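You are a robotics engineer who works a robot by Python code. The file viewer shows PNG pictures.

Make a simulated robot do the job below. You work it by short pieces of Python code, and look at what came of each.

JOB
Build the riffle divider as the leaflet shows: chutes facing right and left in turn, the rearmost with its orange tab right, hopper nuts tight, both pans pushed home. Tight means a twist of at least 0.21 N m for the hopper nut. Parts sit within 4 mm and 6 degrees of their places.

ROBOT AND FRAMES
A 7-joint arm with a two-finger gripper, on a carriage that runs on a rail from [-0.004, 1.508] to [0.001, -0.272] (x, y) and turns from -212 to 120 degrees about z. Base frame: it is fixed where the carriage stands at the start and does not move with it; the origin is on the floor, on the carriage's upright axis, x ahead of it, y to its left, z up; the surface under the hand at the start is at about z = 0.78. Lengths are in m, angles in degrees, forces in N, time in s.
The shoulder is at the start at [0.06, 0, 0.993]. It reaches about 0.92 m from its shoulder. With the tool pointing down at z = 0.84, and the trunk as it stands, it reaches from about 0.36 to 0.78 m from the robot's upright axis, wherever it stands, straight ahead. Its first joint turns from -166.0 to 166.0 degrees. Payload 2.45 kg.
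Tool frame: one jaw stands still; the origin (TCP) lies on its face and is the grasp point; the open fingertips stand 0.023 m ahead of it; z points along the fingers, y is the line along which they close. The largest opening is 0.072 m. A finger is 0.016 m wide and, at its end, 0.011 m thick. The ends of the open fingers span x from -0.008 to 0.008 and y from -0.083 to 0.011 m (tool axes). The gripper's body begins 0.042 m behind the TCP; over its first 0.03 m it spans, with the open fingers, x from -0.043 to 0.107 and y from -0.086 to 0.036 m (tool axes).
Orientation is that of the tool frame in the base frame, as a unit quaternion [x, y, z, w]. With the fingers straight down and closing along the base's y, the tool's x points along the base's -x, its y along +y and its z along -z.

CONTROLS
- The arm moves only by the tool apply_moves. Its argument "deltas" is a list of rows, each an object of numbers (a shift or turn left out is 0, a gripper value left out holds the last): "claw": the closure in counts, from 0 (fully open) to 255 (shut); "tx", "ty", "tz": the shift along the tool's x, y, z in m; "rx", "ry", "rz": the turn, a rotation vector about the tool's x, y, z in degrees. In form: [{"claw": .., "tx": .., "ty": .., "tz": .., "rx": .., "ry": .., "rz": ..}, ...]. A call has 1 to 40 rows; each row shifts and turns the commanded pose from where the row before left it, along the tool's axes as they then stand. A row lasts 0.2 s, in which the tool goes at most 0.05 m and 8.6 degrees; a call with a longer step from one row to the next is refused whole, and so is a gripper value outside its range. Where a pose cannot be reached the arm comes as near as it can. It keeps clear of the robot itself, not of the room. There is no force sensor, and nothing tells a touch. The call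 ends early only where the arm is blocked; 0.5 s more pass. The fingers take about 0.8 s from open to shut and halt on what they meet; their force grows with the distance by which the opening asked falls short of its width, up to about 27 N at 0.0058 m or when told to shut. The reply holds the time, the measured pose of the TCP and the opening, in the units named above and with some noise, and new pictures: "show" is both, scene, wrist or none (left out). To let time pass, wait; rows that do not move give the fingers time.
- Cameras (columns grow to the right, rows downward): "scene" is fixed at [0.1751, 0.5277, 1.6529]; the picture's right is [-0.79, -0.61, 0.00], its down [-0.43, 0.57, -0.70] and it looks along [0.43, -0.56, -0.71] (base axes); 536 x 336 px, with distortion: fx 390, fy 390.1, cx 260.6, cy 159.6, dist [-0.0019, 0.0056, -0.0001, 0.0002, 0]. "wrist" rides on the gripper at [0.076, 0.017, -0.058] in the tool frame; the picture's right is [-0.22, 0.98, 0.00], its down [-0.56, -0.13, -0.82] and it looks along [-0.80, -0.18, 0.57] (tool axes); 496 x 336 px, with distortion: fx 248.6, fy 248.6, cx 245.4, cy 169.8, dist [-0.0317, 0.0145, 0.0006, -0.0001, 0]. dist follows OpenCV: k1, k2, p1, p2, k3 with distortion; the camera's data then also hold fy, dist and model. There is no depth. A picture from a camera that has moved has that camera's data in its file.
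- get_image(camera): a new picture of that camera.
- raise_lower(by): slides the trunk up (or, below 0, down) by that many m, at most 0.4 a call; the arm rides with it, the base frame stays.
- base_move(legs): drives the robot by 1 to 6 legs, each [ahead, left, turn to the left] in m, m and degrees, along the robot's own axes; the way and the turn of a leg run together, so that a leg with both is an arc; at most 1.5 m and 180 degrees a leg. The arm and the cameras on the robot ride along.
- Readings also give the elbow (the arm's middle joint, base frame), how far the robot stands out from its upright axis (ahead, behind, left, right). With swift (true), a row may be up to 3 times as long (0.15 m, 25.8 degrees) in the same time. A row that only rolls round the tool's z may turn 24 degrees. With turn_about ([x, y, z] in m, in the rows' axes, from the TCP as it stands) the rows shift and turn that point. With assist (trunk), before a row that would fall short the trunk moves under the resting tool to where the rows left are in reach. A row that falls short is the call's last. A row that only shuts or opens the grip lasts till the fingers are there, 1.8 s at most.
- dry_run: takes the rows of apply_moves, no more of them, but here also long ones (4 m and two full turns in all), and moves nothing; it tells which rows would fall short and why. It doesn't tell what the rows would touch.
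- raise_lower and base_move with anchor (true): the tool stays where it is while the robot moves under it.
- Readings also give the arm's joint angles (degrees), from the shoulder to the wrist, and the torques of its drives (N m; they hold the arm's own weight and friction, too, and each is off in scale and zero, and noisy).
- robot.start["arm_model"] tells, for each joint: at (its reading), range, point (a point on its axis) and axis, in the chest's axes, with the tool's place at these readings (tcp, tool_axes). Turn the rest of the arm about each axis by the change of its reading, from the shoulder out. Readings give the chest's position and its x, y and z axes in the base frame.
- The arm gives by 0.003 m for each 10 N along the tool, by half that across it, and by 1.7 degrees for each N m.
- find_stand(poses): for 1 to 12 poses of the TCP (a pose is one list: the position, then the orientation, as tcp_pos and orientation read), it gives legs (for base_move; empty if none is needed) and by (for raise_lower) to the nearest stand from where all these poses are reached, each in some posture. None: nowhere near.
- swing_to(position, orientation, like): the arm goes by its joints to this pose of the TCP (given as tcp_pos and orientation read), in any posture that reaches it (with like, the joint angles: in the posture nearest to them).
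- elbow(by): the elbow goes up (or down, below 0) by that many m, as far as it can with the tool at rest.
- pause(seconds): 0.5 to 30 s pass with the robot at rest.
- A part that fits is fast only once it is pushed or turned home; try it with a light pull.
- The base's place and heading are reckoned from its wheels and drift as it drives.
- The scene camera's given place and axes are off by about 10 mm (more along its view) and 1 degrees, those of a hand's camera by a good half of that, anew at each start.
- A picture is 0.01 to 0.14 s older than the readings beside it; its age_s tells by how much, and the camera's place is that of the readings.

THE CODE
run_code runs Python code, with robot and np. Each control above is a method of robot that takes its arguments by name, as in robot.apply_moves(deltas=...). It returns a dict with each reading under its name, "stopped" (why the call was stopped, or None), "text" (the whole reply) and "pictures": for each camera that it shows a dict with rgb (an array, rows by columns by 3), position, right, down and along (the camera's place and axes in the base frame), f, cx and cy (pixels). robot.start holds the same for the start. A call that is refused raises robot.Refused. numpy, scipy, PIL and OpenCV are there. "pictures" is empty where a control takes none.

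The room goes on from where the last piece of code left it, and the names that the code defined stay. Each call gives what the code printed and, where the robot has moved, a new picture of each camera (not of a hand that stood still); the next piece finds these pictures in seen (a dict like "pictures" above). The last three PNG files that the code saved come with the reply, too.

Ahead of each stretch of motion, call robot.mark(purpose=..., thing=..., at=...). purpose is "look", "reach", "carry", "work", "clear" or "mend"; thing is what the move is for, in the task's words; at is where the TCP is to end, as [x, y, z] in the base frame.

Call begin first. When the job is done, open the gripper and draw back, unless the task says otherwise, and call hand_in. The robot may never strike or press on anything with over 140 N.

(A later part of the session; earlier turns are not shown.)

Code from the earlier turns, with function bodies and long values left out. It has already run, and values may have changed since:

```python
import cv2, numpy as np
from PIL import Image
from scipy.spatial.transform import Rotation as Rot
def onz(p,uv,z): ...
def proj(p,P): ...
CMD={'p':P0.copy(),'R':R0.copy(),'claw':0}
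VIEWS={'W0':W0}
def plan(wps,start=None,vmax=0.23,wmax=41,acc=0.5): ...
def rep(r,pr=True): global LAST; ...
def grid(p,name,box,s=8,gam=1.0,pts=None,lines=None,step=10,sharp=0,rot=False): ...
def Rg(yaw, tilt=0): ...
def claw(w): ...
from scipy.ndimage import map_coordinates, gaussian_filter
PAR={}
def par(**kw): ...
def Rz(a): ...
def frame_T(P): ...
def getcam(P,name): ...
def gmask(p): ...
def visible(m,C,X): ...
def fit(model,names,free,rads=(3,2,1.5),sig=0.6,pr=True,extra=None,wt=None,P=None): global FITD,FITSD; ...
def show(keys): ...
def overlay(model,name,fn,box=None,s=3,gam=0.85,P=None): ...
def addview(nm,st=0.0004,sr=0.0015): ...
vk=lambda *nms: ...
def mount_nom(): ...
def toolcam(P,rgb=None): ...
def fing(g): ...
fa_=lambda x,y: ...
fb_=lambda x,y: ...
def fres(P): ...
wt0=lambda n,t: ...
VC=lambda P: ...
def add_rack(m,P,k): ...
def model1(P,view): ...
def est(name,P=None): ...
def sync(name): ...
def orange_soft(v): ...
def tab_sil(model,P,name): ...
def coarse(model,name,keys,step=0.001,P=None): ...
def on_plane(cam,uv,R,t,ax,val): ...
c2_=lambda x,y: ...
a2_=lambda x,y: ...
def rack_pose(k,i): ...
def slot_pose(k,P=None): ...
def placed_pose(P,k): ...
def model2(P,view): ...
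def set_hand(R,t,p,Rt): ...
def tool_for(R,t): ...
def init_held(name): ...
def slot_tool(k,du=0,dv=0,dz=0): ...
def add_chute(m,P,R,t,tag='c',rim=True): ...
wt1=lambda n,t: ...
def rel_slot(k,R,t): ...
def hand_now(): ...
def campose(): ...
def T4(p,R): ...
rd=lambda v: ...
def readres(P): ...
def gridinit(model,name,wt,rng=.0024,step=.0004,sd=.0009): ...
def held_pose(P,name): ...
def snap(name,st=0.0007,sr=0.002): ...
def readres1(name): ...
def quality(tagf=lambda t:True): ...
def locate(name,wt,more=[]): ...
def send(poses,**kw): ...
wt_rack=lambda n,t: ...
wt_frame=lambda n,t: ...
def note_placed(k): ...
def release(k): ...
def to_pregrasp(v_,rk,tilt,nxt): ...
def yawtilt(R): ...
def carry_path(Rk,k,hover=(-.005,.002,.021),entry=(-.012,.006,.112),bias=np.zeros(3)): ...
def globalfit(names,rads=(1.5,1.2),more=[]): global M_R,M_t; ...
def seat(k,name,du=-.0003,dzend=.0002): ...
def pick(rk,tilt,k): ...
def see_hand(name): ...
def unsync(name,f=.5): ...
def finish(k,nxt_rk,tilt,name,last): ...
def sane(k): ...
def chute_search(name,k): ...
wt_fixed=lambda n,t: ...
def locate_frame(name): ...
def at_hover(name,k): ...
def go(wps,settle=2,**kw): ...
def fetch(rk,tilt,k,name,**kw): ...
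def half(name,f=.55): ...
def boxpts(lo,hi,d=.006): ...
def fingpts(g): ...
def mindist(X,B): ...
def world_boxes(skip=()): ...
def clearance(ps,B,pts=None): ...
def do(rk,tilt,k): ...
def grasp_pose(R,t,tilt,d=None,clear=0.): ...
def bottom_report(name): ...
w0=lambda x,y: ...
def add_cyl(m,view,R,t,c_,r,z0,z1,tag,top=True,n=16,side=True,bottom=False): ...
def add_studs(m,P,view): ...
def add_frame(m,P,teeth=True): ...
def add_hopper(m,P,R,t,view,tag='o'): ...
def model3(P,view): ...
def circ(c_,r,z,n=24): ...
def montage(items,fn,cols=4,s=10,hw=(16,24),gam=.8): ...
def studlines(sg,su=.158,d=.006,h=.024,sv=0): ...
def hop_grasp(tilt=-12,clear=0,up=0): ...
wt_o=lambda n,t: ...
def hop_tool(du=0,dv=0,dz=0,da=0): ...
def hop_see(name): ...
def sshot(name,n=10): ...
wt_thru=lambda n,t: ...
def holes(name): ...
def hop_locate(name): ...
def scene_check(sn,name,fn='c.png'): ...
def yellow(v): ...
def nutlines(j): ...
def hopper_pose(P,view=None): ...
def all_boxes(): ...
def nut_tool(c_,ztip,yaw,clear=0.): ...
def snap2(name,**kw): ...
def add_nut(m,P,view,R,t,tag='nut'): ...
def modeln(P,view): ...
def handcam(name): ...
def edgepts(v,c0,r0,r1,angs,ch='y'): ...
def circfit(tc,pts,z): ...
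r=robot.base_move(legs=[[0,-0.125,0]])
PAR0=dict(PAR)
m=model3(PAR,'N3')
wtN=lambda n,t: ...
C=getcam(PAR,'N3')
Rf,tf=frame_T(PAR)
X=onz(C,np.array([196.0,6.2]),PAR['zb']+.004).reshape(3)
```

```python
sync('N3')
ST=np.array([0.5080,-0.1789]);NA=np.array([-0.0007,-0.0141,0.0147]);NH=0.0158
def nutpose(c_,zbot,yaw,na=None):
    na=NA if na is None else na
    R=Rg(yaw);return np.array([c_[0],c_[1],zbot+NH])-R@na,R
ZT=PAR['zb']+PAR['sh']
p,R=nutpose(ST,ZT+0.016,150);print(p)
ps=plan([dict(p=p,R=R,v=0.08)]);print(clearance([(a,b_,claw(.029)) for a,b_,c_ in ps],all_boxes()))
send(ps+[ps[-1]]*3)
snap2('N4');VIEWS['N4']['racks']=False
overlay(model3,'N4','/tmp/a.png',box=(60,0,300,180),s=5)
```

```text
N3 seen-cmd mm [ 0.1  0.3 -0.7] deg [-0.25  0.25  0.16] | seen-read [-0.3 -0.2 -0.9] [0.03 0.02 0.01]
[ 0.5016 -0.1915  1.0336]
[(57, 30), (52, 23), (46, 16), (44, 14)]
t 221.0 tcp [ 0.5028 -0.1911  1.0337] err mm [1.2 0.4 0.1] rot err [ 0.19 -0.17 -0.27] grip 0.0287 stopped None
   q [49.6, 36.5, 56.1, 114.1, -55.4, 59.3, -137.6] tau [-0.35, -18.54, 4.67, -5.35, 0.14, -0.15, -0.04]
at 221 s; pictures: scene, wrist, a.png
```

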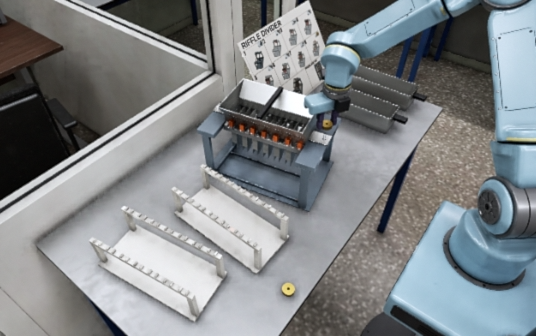

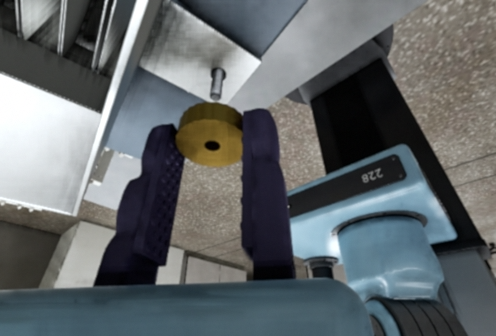

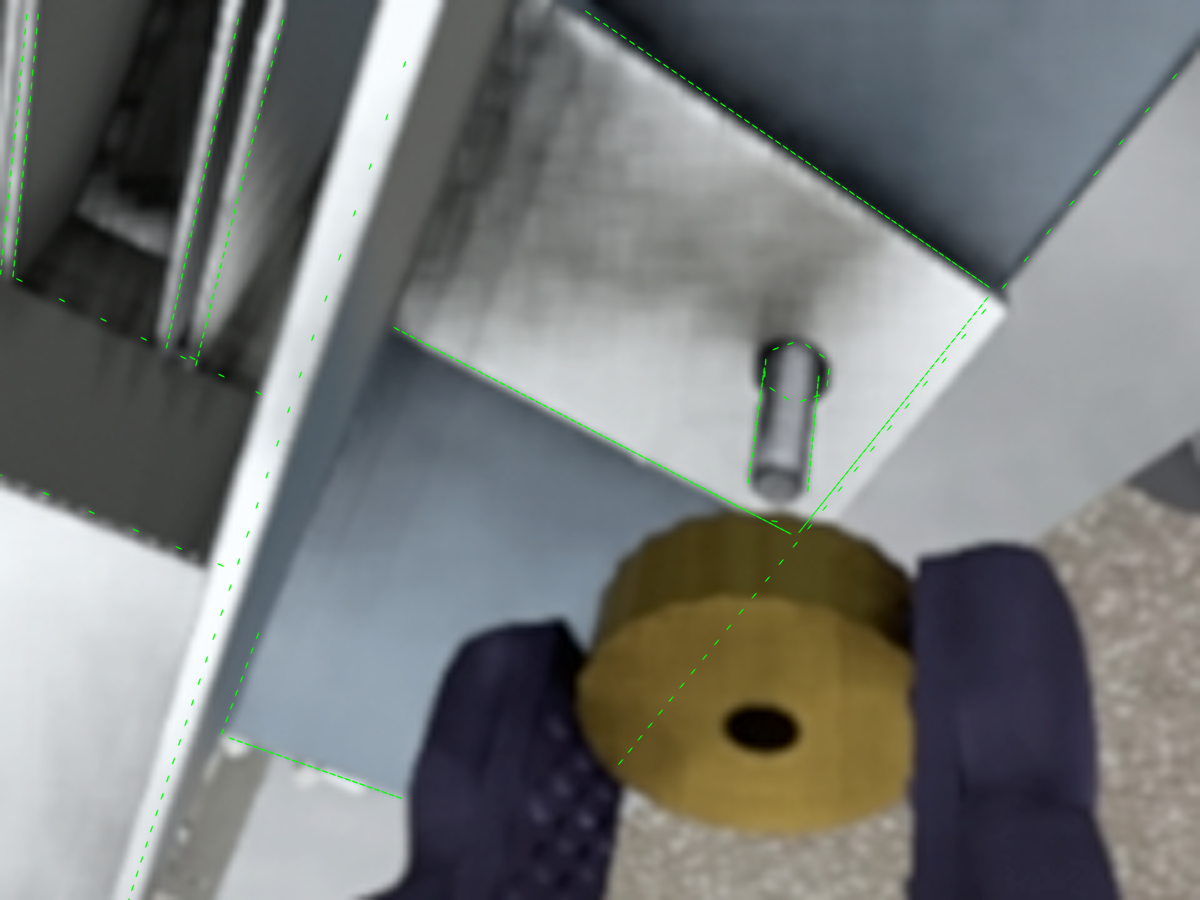

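```python
def masknut(name):
    v=VIEWS[name];mk=gmask(v).astype(np.uint8);f=cv2.GaussianBlur(v['rgb'].astype(np.float32),(0,0),1)
    y_=((f[...,0]>f[...,2]*1.6)&(f[...,1]>f[...,2]*1.4)).astype(np.uint8);v['mask']=(mk|cv2.dilate(y_,np.ones((7,7),np.uint8)))>0
masknut('N3');masknut('N4')
par(el=(0.176,.002),ew=(0.020,.001),sh=(0.023,.002),su=(0.160,.001),sv=(0,.001),ou=(0,.0006),ov=(0,.0006),oa=(0,.003))
TIP={'N3':np.array([190.5,26.5]),'N4':np.array([215.2,96.3])}
def tipres(P):
    R,t=frame_T(P);X=R@np.array([-P['su'],P['sv'],P['zb']+P['sh']])+t
    return np.concatenate([(proj(getcam(P,n),X[None])[0]-u)/0.25 for n,u in TIP.items()])
wtN2=lambda n,t:t in('beam','stud','oear','oneck','oholetop','ridge')
ex=lambda P:np.r_[readres1('N3')(P),readres1('N4')(P),tipres(P)]
fit(model3,['N3','N4'],vk('N3','N4')+['fx','fy','fa','el','ew','sh','su','sv','ou','ov'],rads=(3,2,1.5),wt=wtN2,extra=ex)
print({k:(round(PAR[k],4),round(FITSD[k],4)) for k in['fx','fy','fa','el','ew','sh','su','sv','ou','ov']},np.round([PAR[k] for k in vk('N4')],4),tipres(PAR))
p,R=est('N4');Rf,tf=frame_T(PAR);X=Rf@np.array([-PAR['su'],PAR['sv'],PAR['zb']+PAR['sh']])+tf;print(X,'tip in tool',R.T@(X-p),'down in tool',R.T@[0,0,-1.])
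overlay(model3,'N4','/tmp/a.png',box=(130,0,300,130),s=7)
grid(getcam(PAR,'N4'),'/tmp/b.png',(195,60,240,110),20,gam=0.9)
```

```text
[('N3', 108, 0.19), ('N4', 129, 0.13)]
{'fx': (np.float64(0.6638), np.float64(0.0004)), 'fy': (np.float64(-0.144), np.float64(0.0006)), 'fa': (np.float64(0.2099), np.float64(0.0017)), 'el': (np.float64(0.1741), np.float64(0.0003)), 'ew': (np.float64(0.02), np.float64(0.0001)), 'sh': (np.float64(0.0225), np.float64(0.0005)), 'su': (np.float64(0.1596), np.float64(0.0002)), 'sv': (np.float64(0.0004), np.float64(0.0004)), 'ou': (np.float64(-0.0002), np.float64(0.0003)), 'ov': (np.float64(0.0), np.float64(0.0003))} [ 0.0007  0.0006 -0.0002  0.0009 -0.0007 -0.0011] [ 0.1359 -0.2242 -0.3023  0.2007]
[ 0.5077 -0.1769  0.9841] tip in tool [-0.0027 -0.016   0.0494] down in tool [-0.0006  0.002   1.    ]
at 221 s; pictures: a.png, b.png
```

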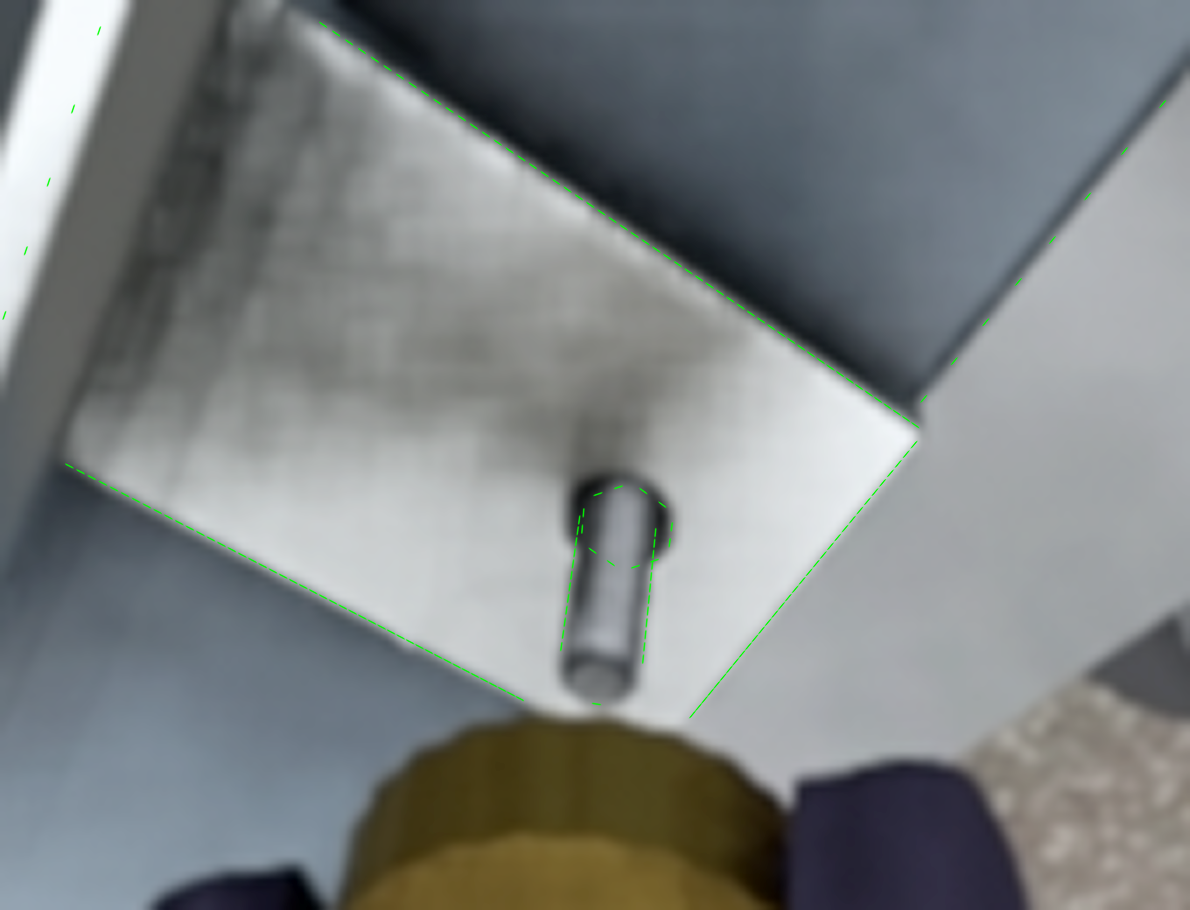

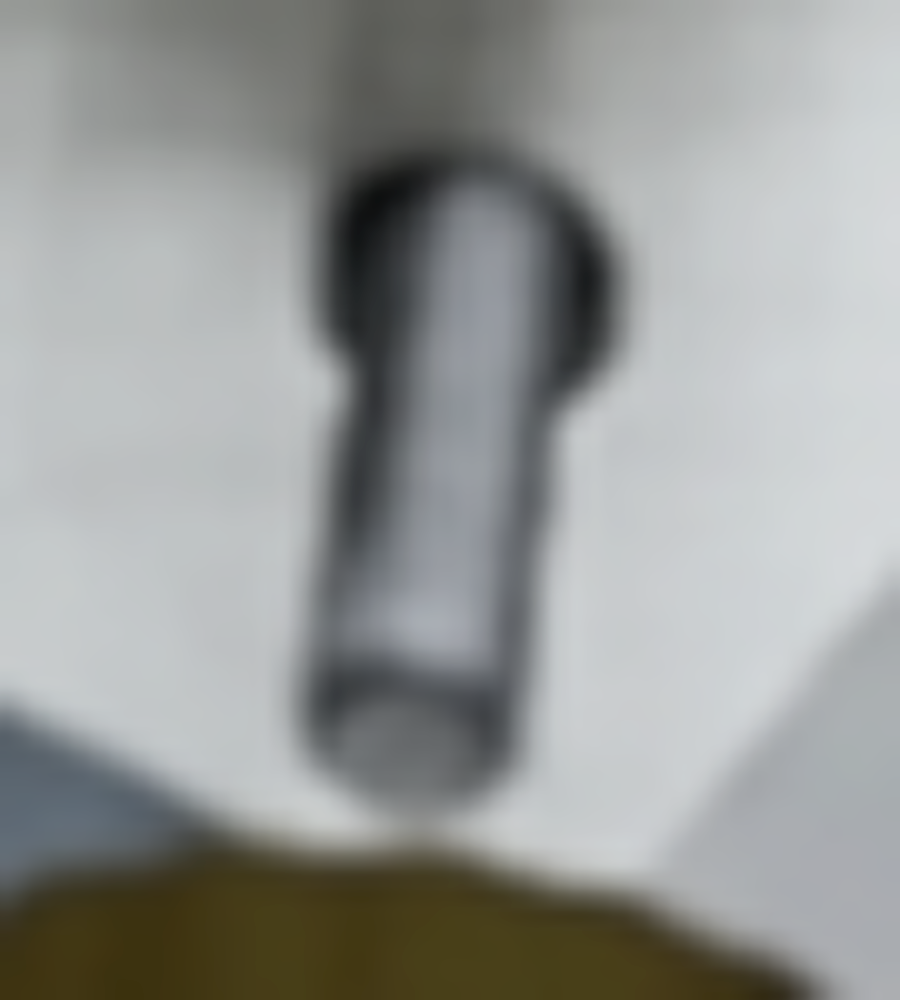

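```python
TIP['N4']=np.array([214.9,97.1]);par(sd=(0.0056,.0005),ed=(0.0085,.001))
fit(model3,['N3','N4'],vk('N3','N4')+['fx','fy','fa','el','ew','sh','su','sv','ou','ov','sd'],rads=(2,1.5),wt=wtN2,extra=ex)
print({k:(round(PAR[k],4),round(FITSD[k],4)) for k in['fx','fy','fa','el','ew','sh','su','sv','sd']},tipres(PAR))
p,R=est('N4');Rf,tf=frame_T(PAR);X=Rf@np.array([-PAR['su'],PAR['sv'],PAR['zb']+PAR['sh']])+tf;print(X,'tip in tool',R.T@(X-p))
ST=X[:2].copy();ZT=X[2]
half('N4',0.8);print(CMD['p'])
p,R=nutpose(ST,ZT+0.002,150);print(p)
ps=plan([dict(p=p+[0,0,.006],R=R,v=0.05,blend=0.004),dict(p=p,R=R,v=0.03)])
send(ps+[ps[-1]]*3)
snap2('N5');VIEWS['N5']['racks']=False;masknut('N5')
fit(model3,['N5'],vk('N5'),rads=(3,2,1.5),wt=wtN2,extra=readres1('N5'))
p,R=est('N5');print('tip in tool',R.T@(X-p),'down in tool',R.T@[0,0,-1.],'seen-cmd',p-CMD['p'])
overlay(model3,'N5','/tmp/a.png',box=(130,20,300,180),s=6)
```

```text
[('N3', 107, 0.13), ('N4', 129, 0.1)]
{'fx': (np.float64(0.6638), np.float64(0.0004)), 'fy': (np.float64(-0.1441), np.float64(0.0006)), 'fa': (np.float64(0.2097), np.float64(0.0017)), 'el': (np.float64(0.174), np.float64(0.0003)), 'ew': (np.float64(0.02), np.float64(0.0001)), 'sh': (np.float64(0.0233), np.float64(0.0005)), 'su': (np.float64(0.1595), np.float64(0.0002)), 'sv': (np.float64(0.0002), np.float64(0.0004)), 'sd': (np.float64(0.0058), np.float64(0.0002))} [-0.2273  0.1696  0.2679 -0.1718]
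[ 0.5078 -0.1772  0.9849] tip in tool [-0.0025 -0.016   0.0486]
[ 0.5018 -0.1921  1.0335]
[ 0.5014 -0.1897  1.0174]
t 222.3 tcp [ 0.5033 -0.1898  1.0166] err mm [ 1.9 -0.1 -0.8] rot err [ 0.05 -0.25  0.34] grip 0.0287 stopped None
   q [48.2, 37.9, 54.5, 115.0, -56.8, 57.0, -135.4] tau [-0.41, -19.34, 4.92, -5.39, 0.12, -0.05, -0.07]
[('N5', 98, 0.71)]
tip in tool [-0.0023 -0.0148  0.0321] down in tool [-0.0014  0.0022  1.    ] seen-cmd [ 0.001  -0.0015 -0.0004]
at 222 s; pictures: scene, wrist, a.png
```

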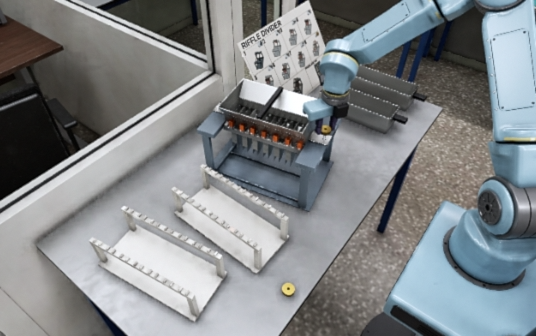

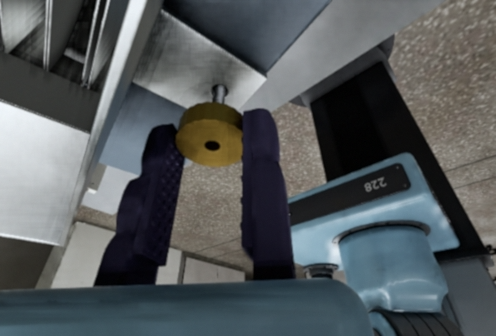

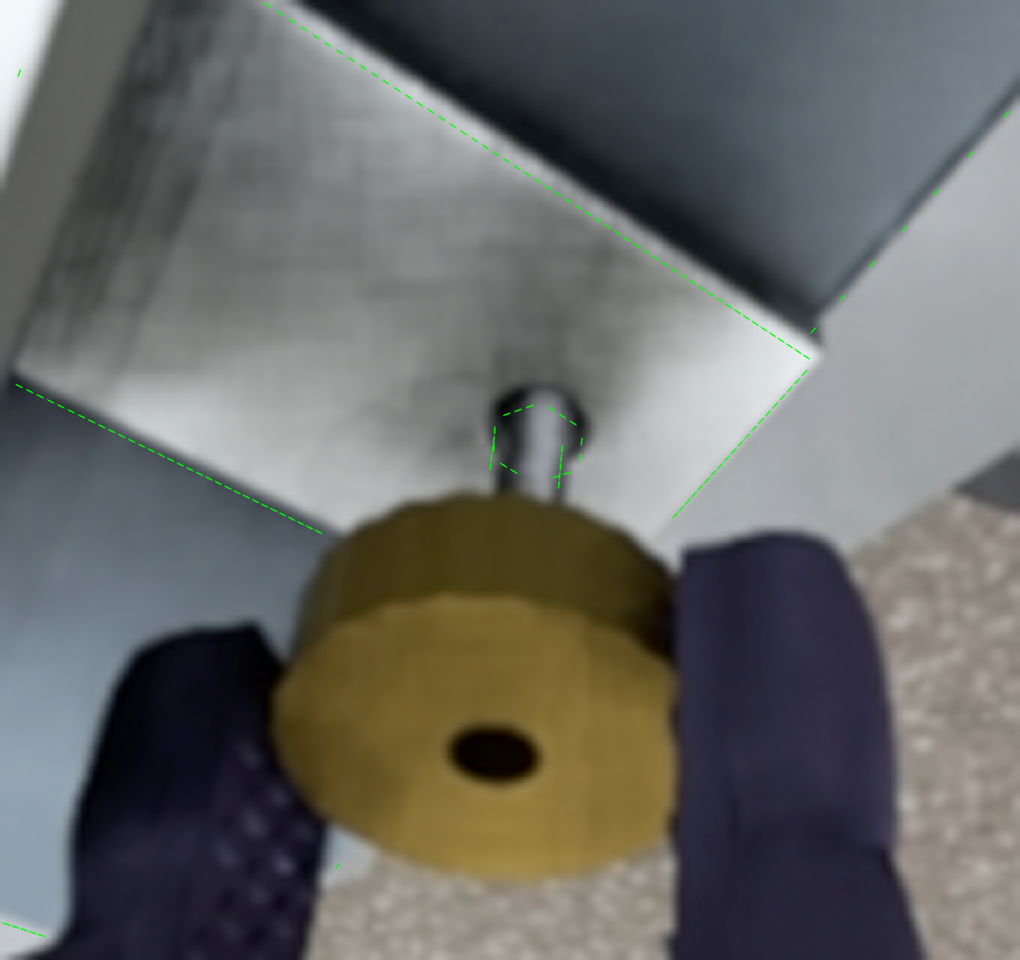

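```python
def locate(name,wt=None,rng=.003,pr=True):
    wt=wt or wtN2
    for k in vk(name):PAR[k]=0
    gridinit(model3,name,wt,rng=rng,sd=.0015)
    fit(model3,[name],vk(name),rads=(2.5,2,1.5,1.5),wt=wt,extra=readres1(name),pr=pr)
    return est(name)
p,R=locate('N5')
print('tip in tool',R.T@(X-p),'down in tool',R.T@[0,0,-1.],'seen-cmd',p-CMD['p'],'seen-read',p-VIEWS['N5']['tp'],[round(FITSD[k],4) for k in vk('N5')])
overlay(model3,'N5','/tmp/a.png',box=(0,0,330,240),s=4)
```

```text
[('N5', 116, 0.15)]
tip in tool [-0.0013 -0.0137  0.0319] down in tool [-0.0009  0.0015  1.    ] seen-cmd [ 0.0007 -0.0001 -0.0006] seen-read [-0.0012  0.      0.0001] [np.float64(0.0002), np.float64(0.0002), np.float64(0.0003), np.float64(0.0012), np.float64(0.0013), np.float64(0.0012)]
at 222 s; pictures: a.png
```

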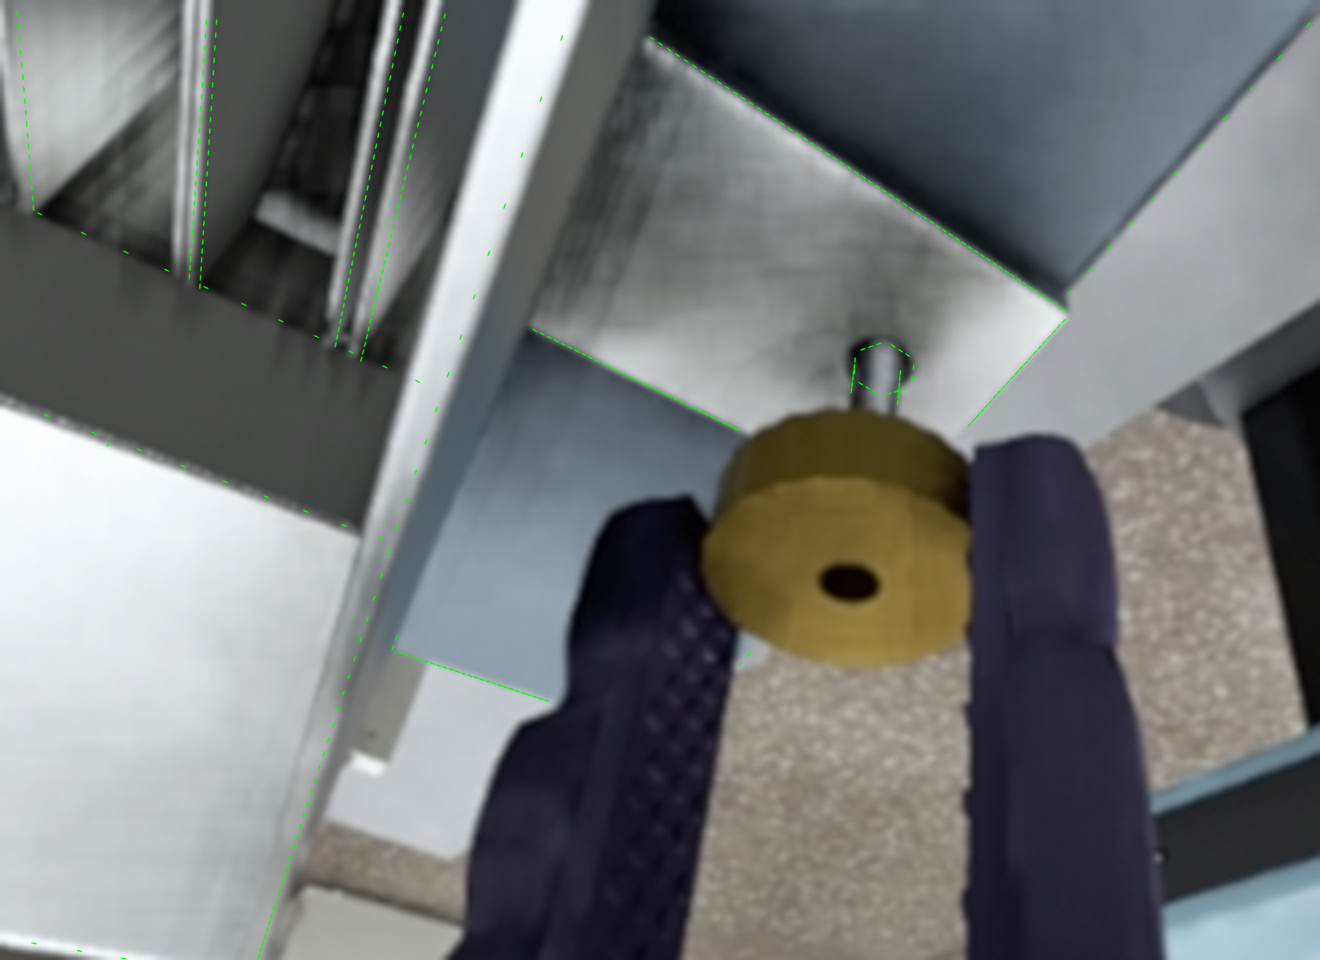

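```python
def nut_in_hand(name,pr=True):
    v=VIEWS[name];im=gaussian_filter(v['rgb'].astype(np.float32),(.6,.6,0));y_=(im[...,0]>im[...,2]*1.35)&(im[...,1]>im[...,2]*1.25)&(im[...,0]>45)
    from scipy import ndimage as ni
    lab,n=ni.label(y_);sz=ni.sum(y_,lab,range(1,n+1));M=lab==1+np.argmax(sz);F=ni.binary_fill_holes(M);Hh=F&~M
    lab,n=ni.label(Hh)
    if n==0: return None
    sz=ni.sum(Hh,lab,range(1,n+1));c=np.array(ni.center_of_mass(lab==1+np.argmax(sz)))[::-1]
    E,_=edgepts(v,c,3,10,np.radians(np.arange(0,360,10.)));el=cv2.fitEllipse(E.astype(np.float32));u=np.array(el[0])
    if pr:print(name,'hole px',np.round(u,2),np.round(el[1],1))
    return u
nut_in_hand('N2');nut_in_hand('N5')
half('N5',0.6)
p,R=nutpose(ST,ZT-0.0025,150)
robot.mark(purpose='carry',thing='front hopper nut',at=[float(x) for x in p])
ps=plan([dict(p=p,R=R,v=0.012)])
send(ps+[ps[-1]]*3)
def wshot(name):
    snap2(name);VIEWS[name]['racks']=False;masknut(name);return VIEWS[name]
wshot('N6');p,R=locate('N6');nut_in_hand('N6')
print('tip in tool',R.T@(X-p),'down in tool',R.T@[0,0,-1.],'seen-cmd',p-CMD['p'])
overlay(model3,'N6','/tmp/a.png',box=(130,20,300,180),s=6)
```

```text
N2 hole px [211.59 145.43] [ 9.3 14.9]
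N5 hole px [211.89 145.28] [ 9.5 14.9]
t 223.4 tcp [ 0.5021 -0.1902  1.0135] err mm [ 0.7 -0.5  0.6] rot err [-0.09 -0.33  0.2 ] grip 0.0287 stopped None
   q [47.9, 38.0, 54.2, 115.3, -57.2, 56.4, -134.6] tau [-1.58, -18.47, 5.32, -4.22, 0.51, 0.03, -0.1]
[('N6', 113, 0.11)]
N6 hole px [211.89 145.28] [ 9.5 15. ]
tip in tool [-0.001  -0.0141  0.0284] down in tool [-0.0031  0.0009  1.    ] seen-cmd [ 0.0002 -0.0001  0.0004]
at 223 s; pictures: scene, wrist, a.png
```

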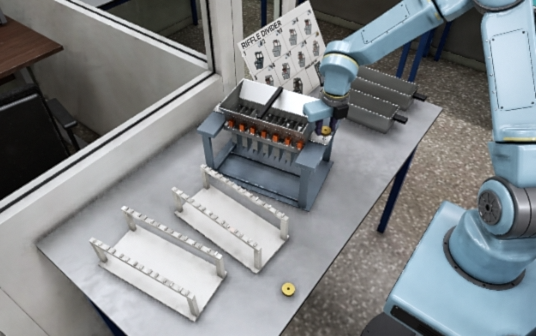

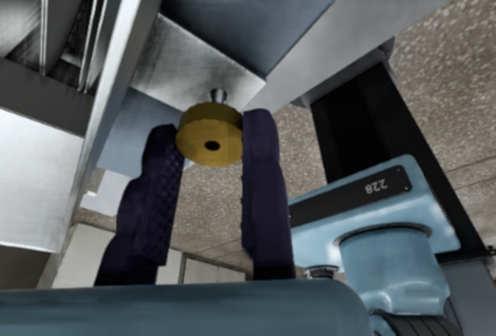

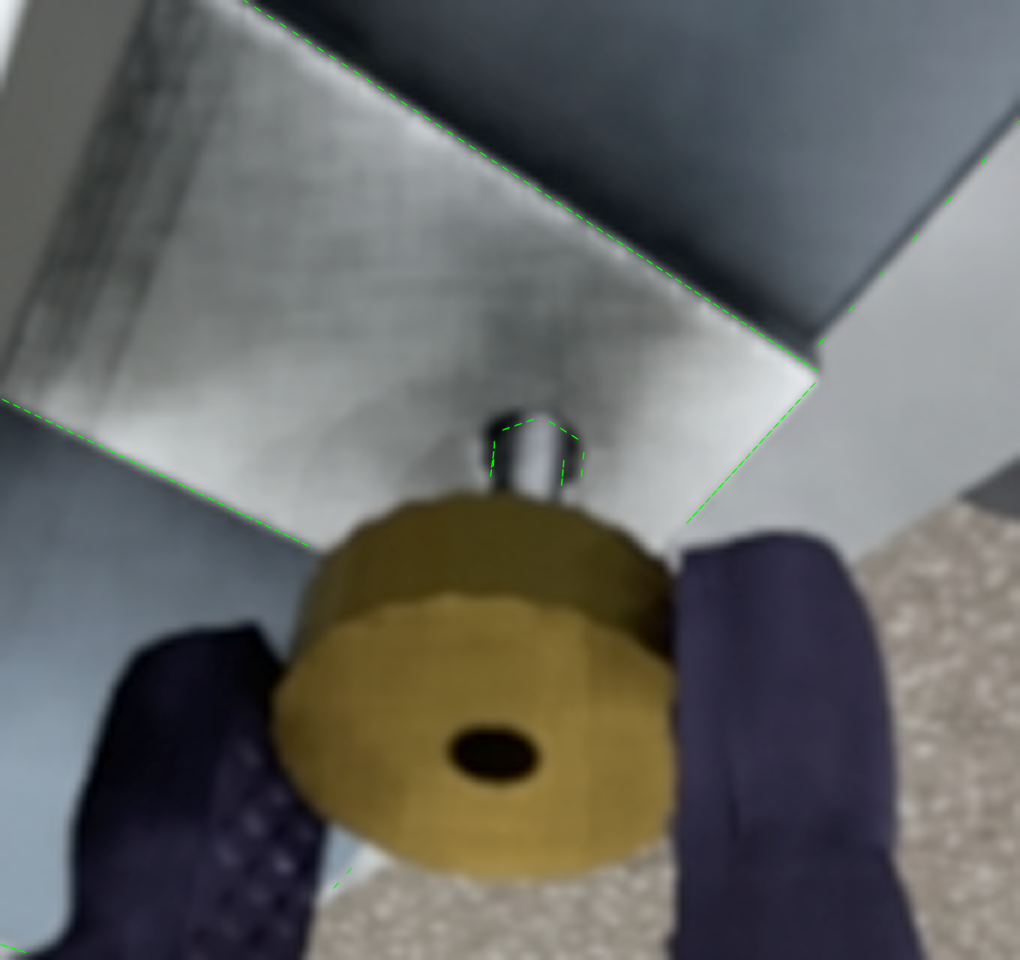

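```python
p,R=nutpose(ST,ZT-0.005,150)
ps=plan([dict(p=p,R=R,v=0.012)])
send(ps+[ps[-1]]*2)
wshot('N7');p,R=locate('N7');nut_in_hand('N7')
print('tip in tool',R.T@(X-p),'down in tool',R.T@[0,0,-1.],'seen-cmd',p-CMD['p'])
overlay(model3,'N7','/tmp/a.png',box=(130,20,300,180),s=6)
```

```text
t 224.3 tcp [ 0.5036 -0.1912  1.0111] err mm [ 2.2 -1.5  0.7] rot err [ 0.08 -0.14  0.34] grip 0.0287 stopped None
   q [47.8, 38.4, 53.9, 115.4, -57.3, 56.2, -134.5] tau [-0.71, -18.72, 4.88, -5.0, 0.26, -0.05, -0.08]
[('N7', 106, 0.13)]
N7 hole px [211.91 145.27] [ 9.4 15. ]
tip in tool [-0.0013 -0.0141  0.0262] down in tool [-0.0003  0.0006  1.    ] seen-cmd [ 0.0006 -0.0004  0.0007]
at 224 s; pictures: scene, wrist, a.png
```

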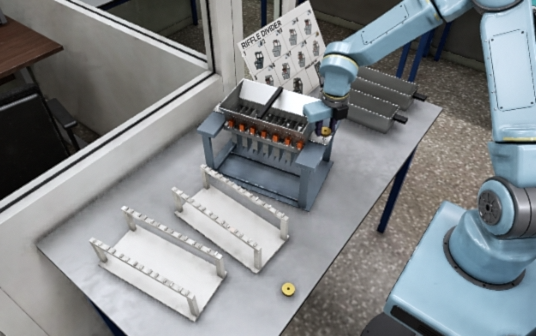

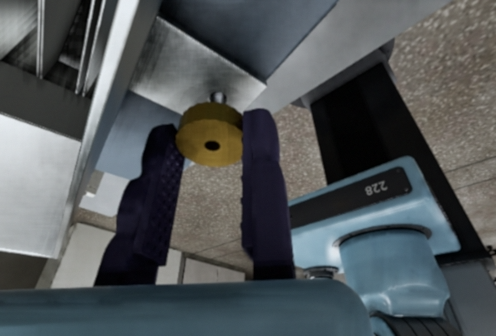

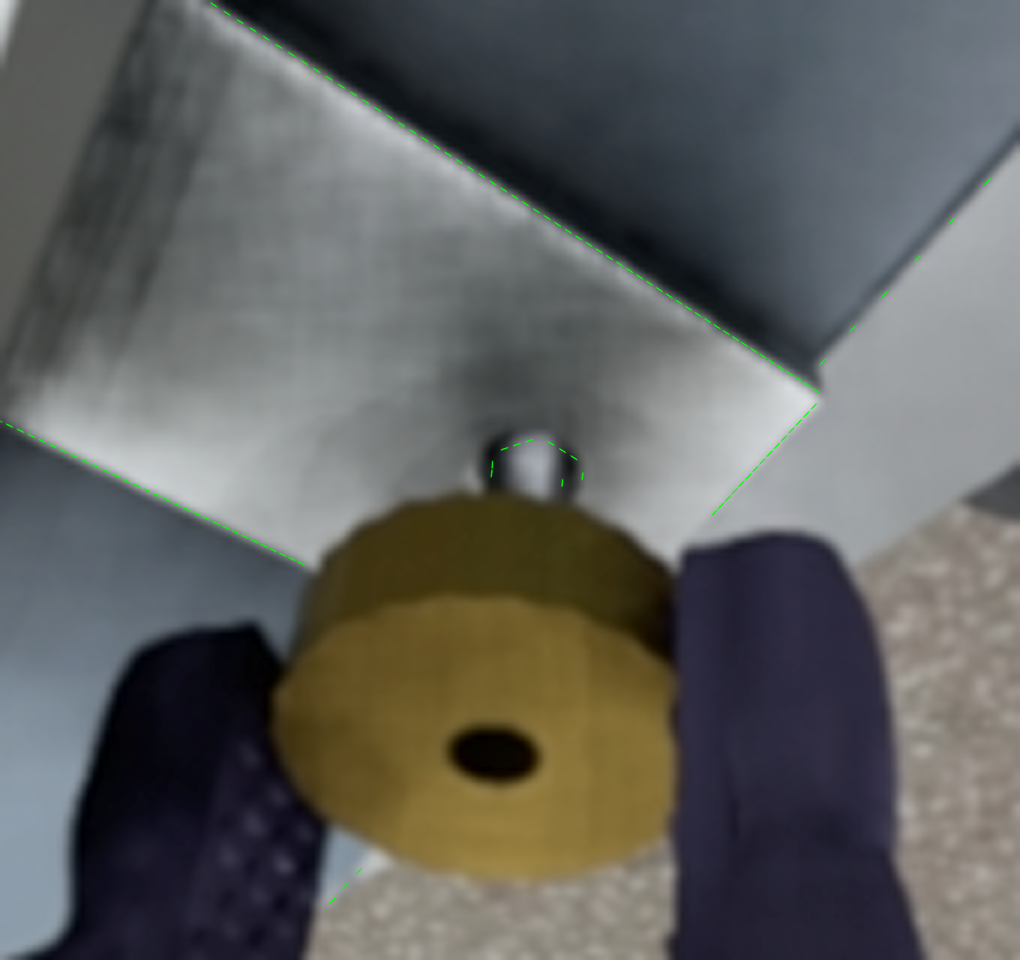

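```python
zb_=ZT-0.005
for i in range(4):
    zb_-=0.0035
    p,R=nutpose(ST,zb_,150)
    ps=plan([dict(p=p,R=R,v=0.02)]);r=send(ps+[ps[-1]])
    tq=r['joint torques']
    if tq[1]>-17.0 or tq[3]>-3.2: break
print('cmd nut bottom above ear',zb_-PAR['zb']-.004)
wshot('N8');p,R=locate('N8');nut_in_hand('N8')
print('tip in tool',R.T@(X-p),'down in tool',R.T@[0,0,-1.],'seen-cmd',p-CMD['p'])
overlay(model3,'N8','/tmp/a.png',box=(130,20,300,180),s=6)
```

```text
t 225.0 tcp [ 0.5018 -0.1892  1.0076] err mm [0.4 0.5 0.7] rot err [-0.06 -0.22  0.2 ] grip 0.0287 stopped None
   q [47.6, 38.6, 53.6, 115.6, -57.6, 55.6, -134.0] tau [-1.87, -19.03, 4.99, -3.94, 0.36, -0.13, -0.03]
t 225.7 tcp [ 0.5024 -0.1906  1.0036] err mm [ 1.  -0.9  0.2] rot err [-0.06 -0.22  0.2 ] grip 0.0287 stopped None
   q [47.3, 38.8, 53.2, 115.8, -57.9, 55.1, -133.4] tau [-1.46, -18.24, 5.35, -3.83, 0.48, 0.04, -0.13]
t 226.4 tcp [ 0.5016 -0.19    1.0007] err mm [ 0.2 -0.3  0.8] rot err [-0.06 -0.22  0.09] grip 0.0287 stopped None
   q [47.1, 39.2, 52.8, 116.0, -58.2, 54.6, -132.8] tau [-1.78, -17.42, 4.71, -2.89, 0.5, 0.18, -0.08]
cmd nut bottom above ear 0.003828140879223122
[('N8', 108, 0.19)]
N8 hole px [211.73 144.82] [10.6 15.3]
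tip in tool [-0.0009 -0.0145  0.0162] down in tool [-0.0026  0.0014  1.    ] seen-cmd [-0.0001 -0.0004  0.0012]
at 226 s; pictures: scene, wrist, a.png
```

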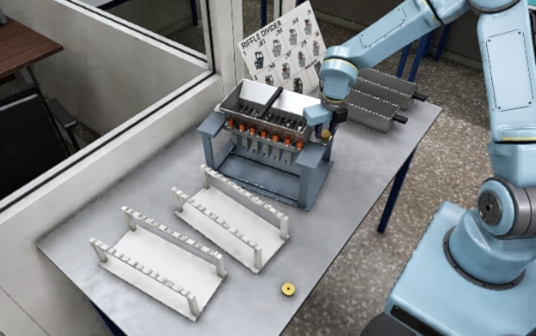

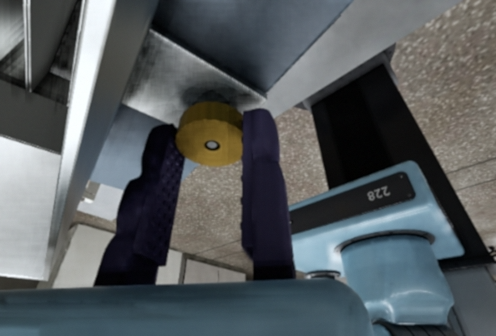

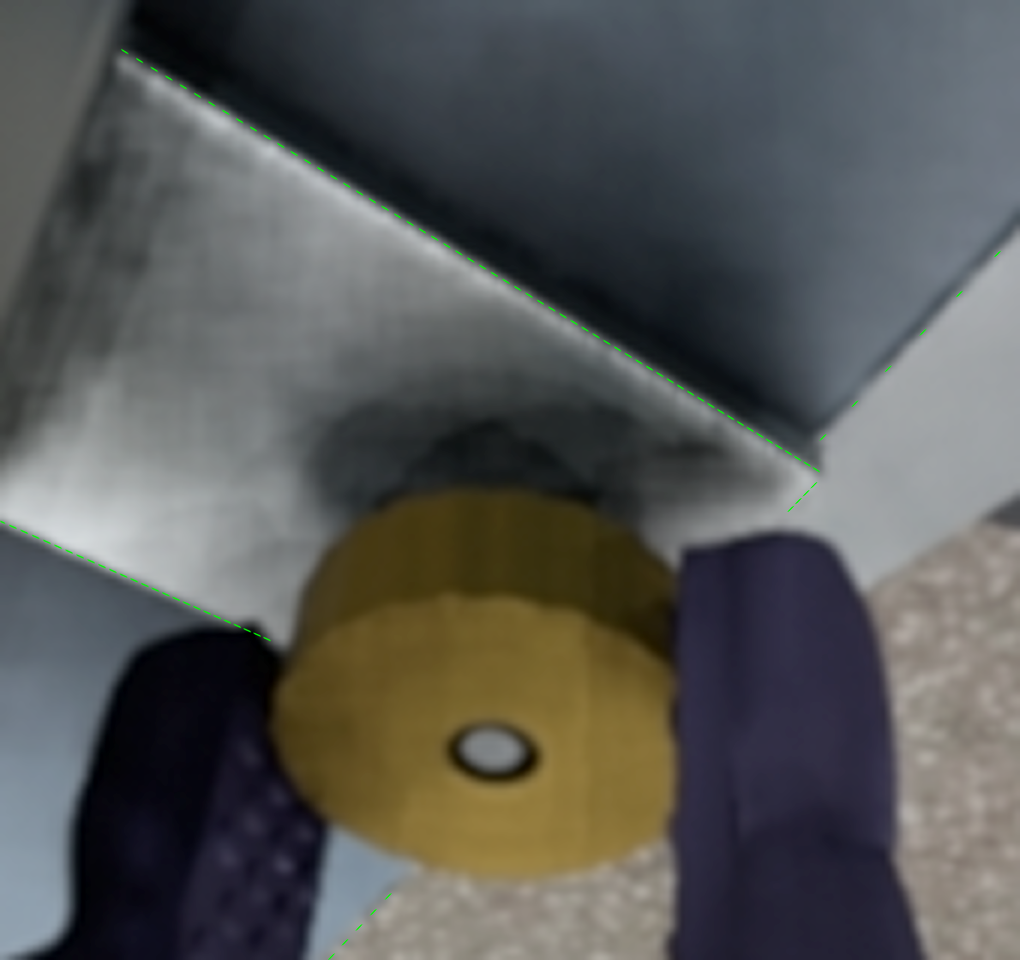

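```python
NA=np.array([-0.001,-0.0143,0.0150])
def about_rows(rows,about):
    a=np.array(about);p,R,c=CMD['p'].copy(),CMD['R'].copy(),CMD['claw']
    for w in rows:
        q=p+R@a+R@np.array([w.get('tx',0),w.get('ty',0),w.get('tz',0)]);R=R@Rot.from_rotvec([w.get('rx',0),w.get('ry',0),w.get('rz',0)],degrees=True).as_matrix();p=q-R@a;c=w.get('claw',c)
    return p,R,c
def send_about(rows,about):
    for i in range(0,len(rows),40):
        ch=rows[i:i+40];p,R,c=about_rows(ch,about)
        r=robot.apply_moves(deltas=ch,turn_about=[float(x) for x in about]);CMD.update(p=p,R=R,claw=c);rep(r)
        if r['stopped']: raise RuntimeError('stopped')
    return r
robot.mark(purpose='work',thing='front hopper nut',at=[float(ST[0]),float(ST[1]),0.998])
rows=[dict(tz=0.0006,rz=3.),dict(tz=0.0005,rz=6.)]+[dict(tz=0.00004,rz=8.5)]*10+[dict(rz=4.)]
r=send_about(rows,[NA[0],NA[1],0]);print(yawtilt(CMD['R']))
wshot('N9');p,R=locate('N9');nut_in_hand('N9')
print('tip in tool',R.T@(X-p),'down in tool',R.T@[0,0,-1.],'seen-cmd',p-CMD['p'])
overlay(model3,'N9','/tmp/a.png',box=(110,20,330,200),s=5)
```

```text
t 229.4 tcp [ 0.4964 -0.1698  1.0006] err mm [ 0.6 -1.   2.2] rot err [-0.1  -0.05 -0.2 ] grip 0.0287 stopped None
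   q [30.9, 31.0, 32.2, 117.5, -38.1, 44.7, -44.6] tau [-1.02, -17.8, 3.11, -2.99, 0.41, 0.24, -0.04]
(np.float64(52.0), np.float64(-2.6849437578567174e-16))
[('N9', 172, 0.32)]
N9 hole px [211.67 144.74] [10.3 15.4]
tip in tool [-0.0011 -0.0139  0.0155] down in tool [-0.0016  0.0026  1.    ] seen-cmd [ 0.0004 -0.0006  0.002 ]
at 229 s; pictures: scene, wrist, a.png
```

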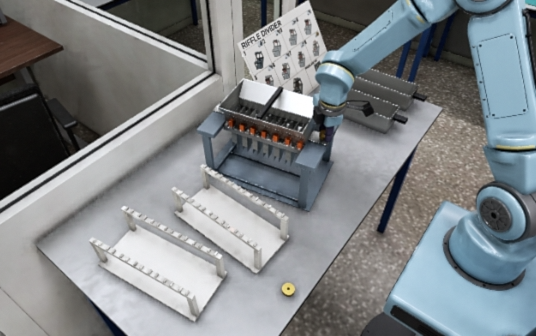

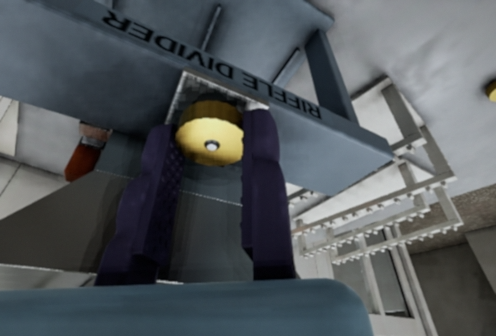

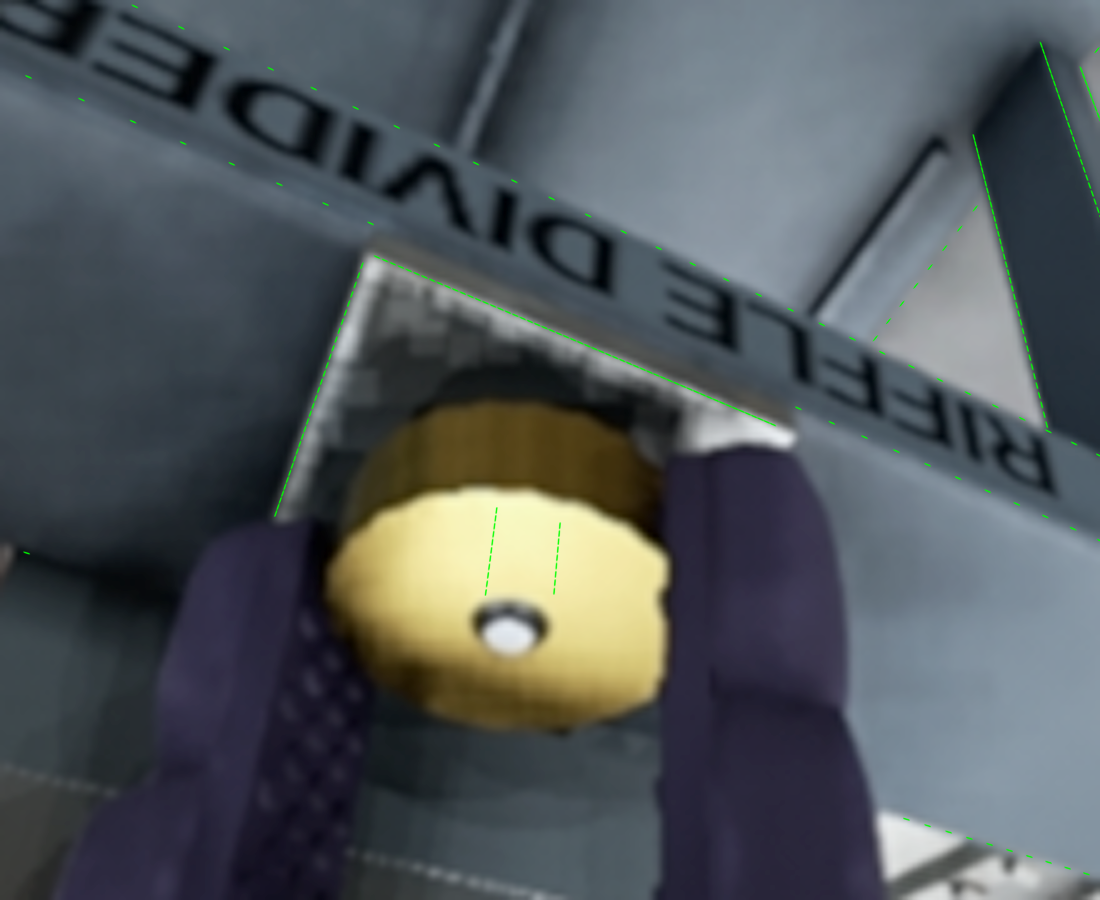

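```python
def tipdisc(name,pr=True):
    v=VIEWS[name];im=v['rgb'].astype(np.float32);b=cv2.resize(im[130:175,195:230],None,fx=8,fy=8,interpolation=cv2.INTER_CUBIC)
    s=b[...,2]-0.55*np.maximum(b[...,0]-b[...,2],0)*2;th=s.max()*0.75;M=s>th
    from scipy import ndimage as ni
    lab,n=ni.label(M);j=lab[np.unravel_index(s.argmax(),s.shape)];c=np.array(ni.center_of_mass(lab==j))[::-1];u=(c+.5)/8-.5+[195,130]
    if pr:print(name,'tip disc px',np.round(u,2),(lab==j).sum()/64)
    return u
tipdisc('N8');tipdisc('N9')
rows=[dict(rz=4.)]+[dict(tz=0.00003,rz=8.5)]*12+[dict(rz=4.)]
r=send_about(rows,[NA[0],NA[1],0]);print(yawtilt(CMD['R']))
wshot('N10');p,R=locate('N10');tipdisc('N10')
print('tip in tool',R.T@(X-p),'down in tool',R.T@[0,0,-1.],'seen-cmd',p-CMD['p'])
def strip(names,fn,box=(170,90,255,180),s=6):
    Image.fromarray(np.hstack([cv2.resize(VIEWS[n]['rgb'][box[1]:box[3],box[0]:box[2]],None,fx=s,fy=s,interpolation=cv2.INTER_LANCZOS4) for n in names])).save(fn)
strip(['N8','N9','N10'],'/tmp/a.png')
```

```text
N8 tip disc px [196.03 166.71] 25.203125
N9 tip disc px [211.36 146.55] 37.953125
t 232.6 tcp [ 0.5196 -0.1693  0.9991] err mm [ 0.4 -0.9  1.1] rot err [-0.31 -0.09  0.26] grip 0.0286 stopped None
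   q [10.3, 30.0, 6.0, 113.0, -16.6, 43.2, 45.8] tau [-2.44, -20.19, 1.31, -3.39, 0.54, 0.93, 0.08]
(np.float64(-57.99999999999998), np.float64(5.328087293943442e-15))
[('N10', 105, 0.23)]
N10 tip disc px [211.63 147.27] 33.609375
tip in tool [ 0.0001 -0.0138  0.0137] down in tool [0.0057 0.0021 1.    ] seen-cmd [ 0.0002 -0.0014  0.0006]
at 233 s; pictures: scene, wrist, a.png
```

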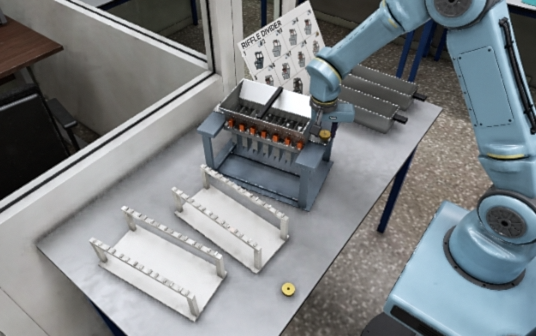

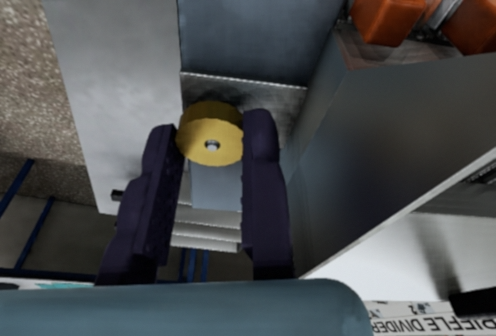

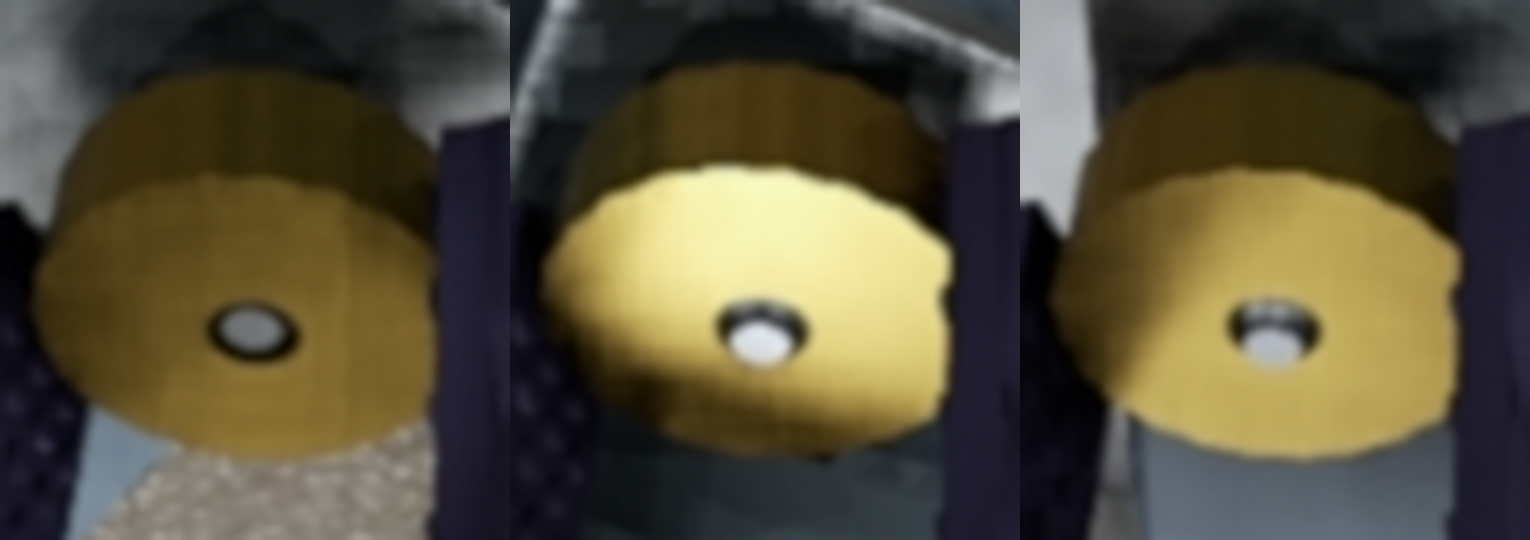

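```python
d=CMD['R'].T@np.array([0.0002,-0.0008,0])
rows=[dict(tx=float(d[0]),ty=float(d[1]),tz=0.0002,rz=5.)]+[dict(rz=12.)]*9+[dict(rz=7.)]
r=send_about(rows,[NA[0],NA[1],0]);print(yawtilt(CMD['R']))
wshot('N11');tipdisc('N11')
strip(['N9','N10','N11'],'/tmp/a.png')
```

```text
Traceback (most recent call last):
  File "code100", line 3, in <module>
    r=send_about(rows,[NA[0],NA[1],0]);print(yawtilt(CMD['R']))
  File "code98", line 10, in send_about
    r=robot.apply_moves(deltas=ch,turn_about=[float(x) for x in about]);CMD.update(p=p,R=R,claw=c);rep(r)
Refused: row 2 steps farther than a row can; nothing moved
at 233 s; pictures: scene, wrist
```

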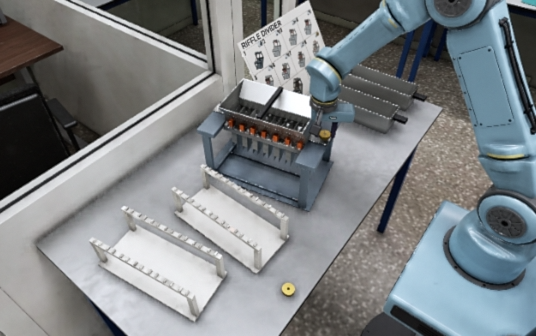

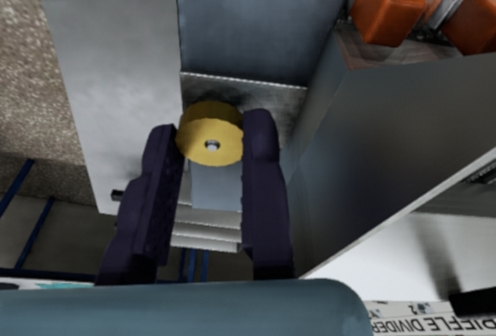

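```python
rows=[dict(tx=float(d[0]),ty=float(d[1]),tz=0.0001,rz=5.)]+[dict(tz=0.00003,rz=8.5)]*13+[dict(rz=5.)]
r=send_about(rows,[NA[0],NA[1],0]);print(yawtilt(CMD['R']))
wshot('N11');tipdisc('N11')
strip(['N9','N10','N11'],'/tmp/a.png')
```

```text
t 235.8 tcp [ 0.5102 -0.1917  0.9994] err mm [1.  0.2 1.9] rot err [-0.   0.   0.1] grip 0.0286 stopped None
   q [-12.2, 31.9, -28.1, 114.3, 11.3, 45.6, 136.2] tau [-0.74, -18.66, -2.39, -3.29, 0.07, 0.41, -0.08]
(np.float64(-178.5), np.float64(-4.1289464970003335e-15))
N11 tip disc px [212. 152.] 1575.0
at 236 s; pictures: scene, wrist, a.png
```

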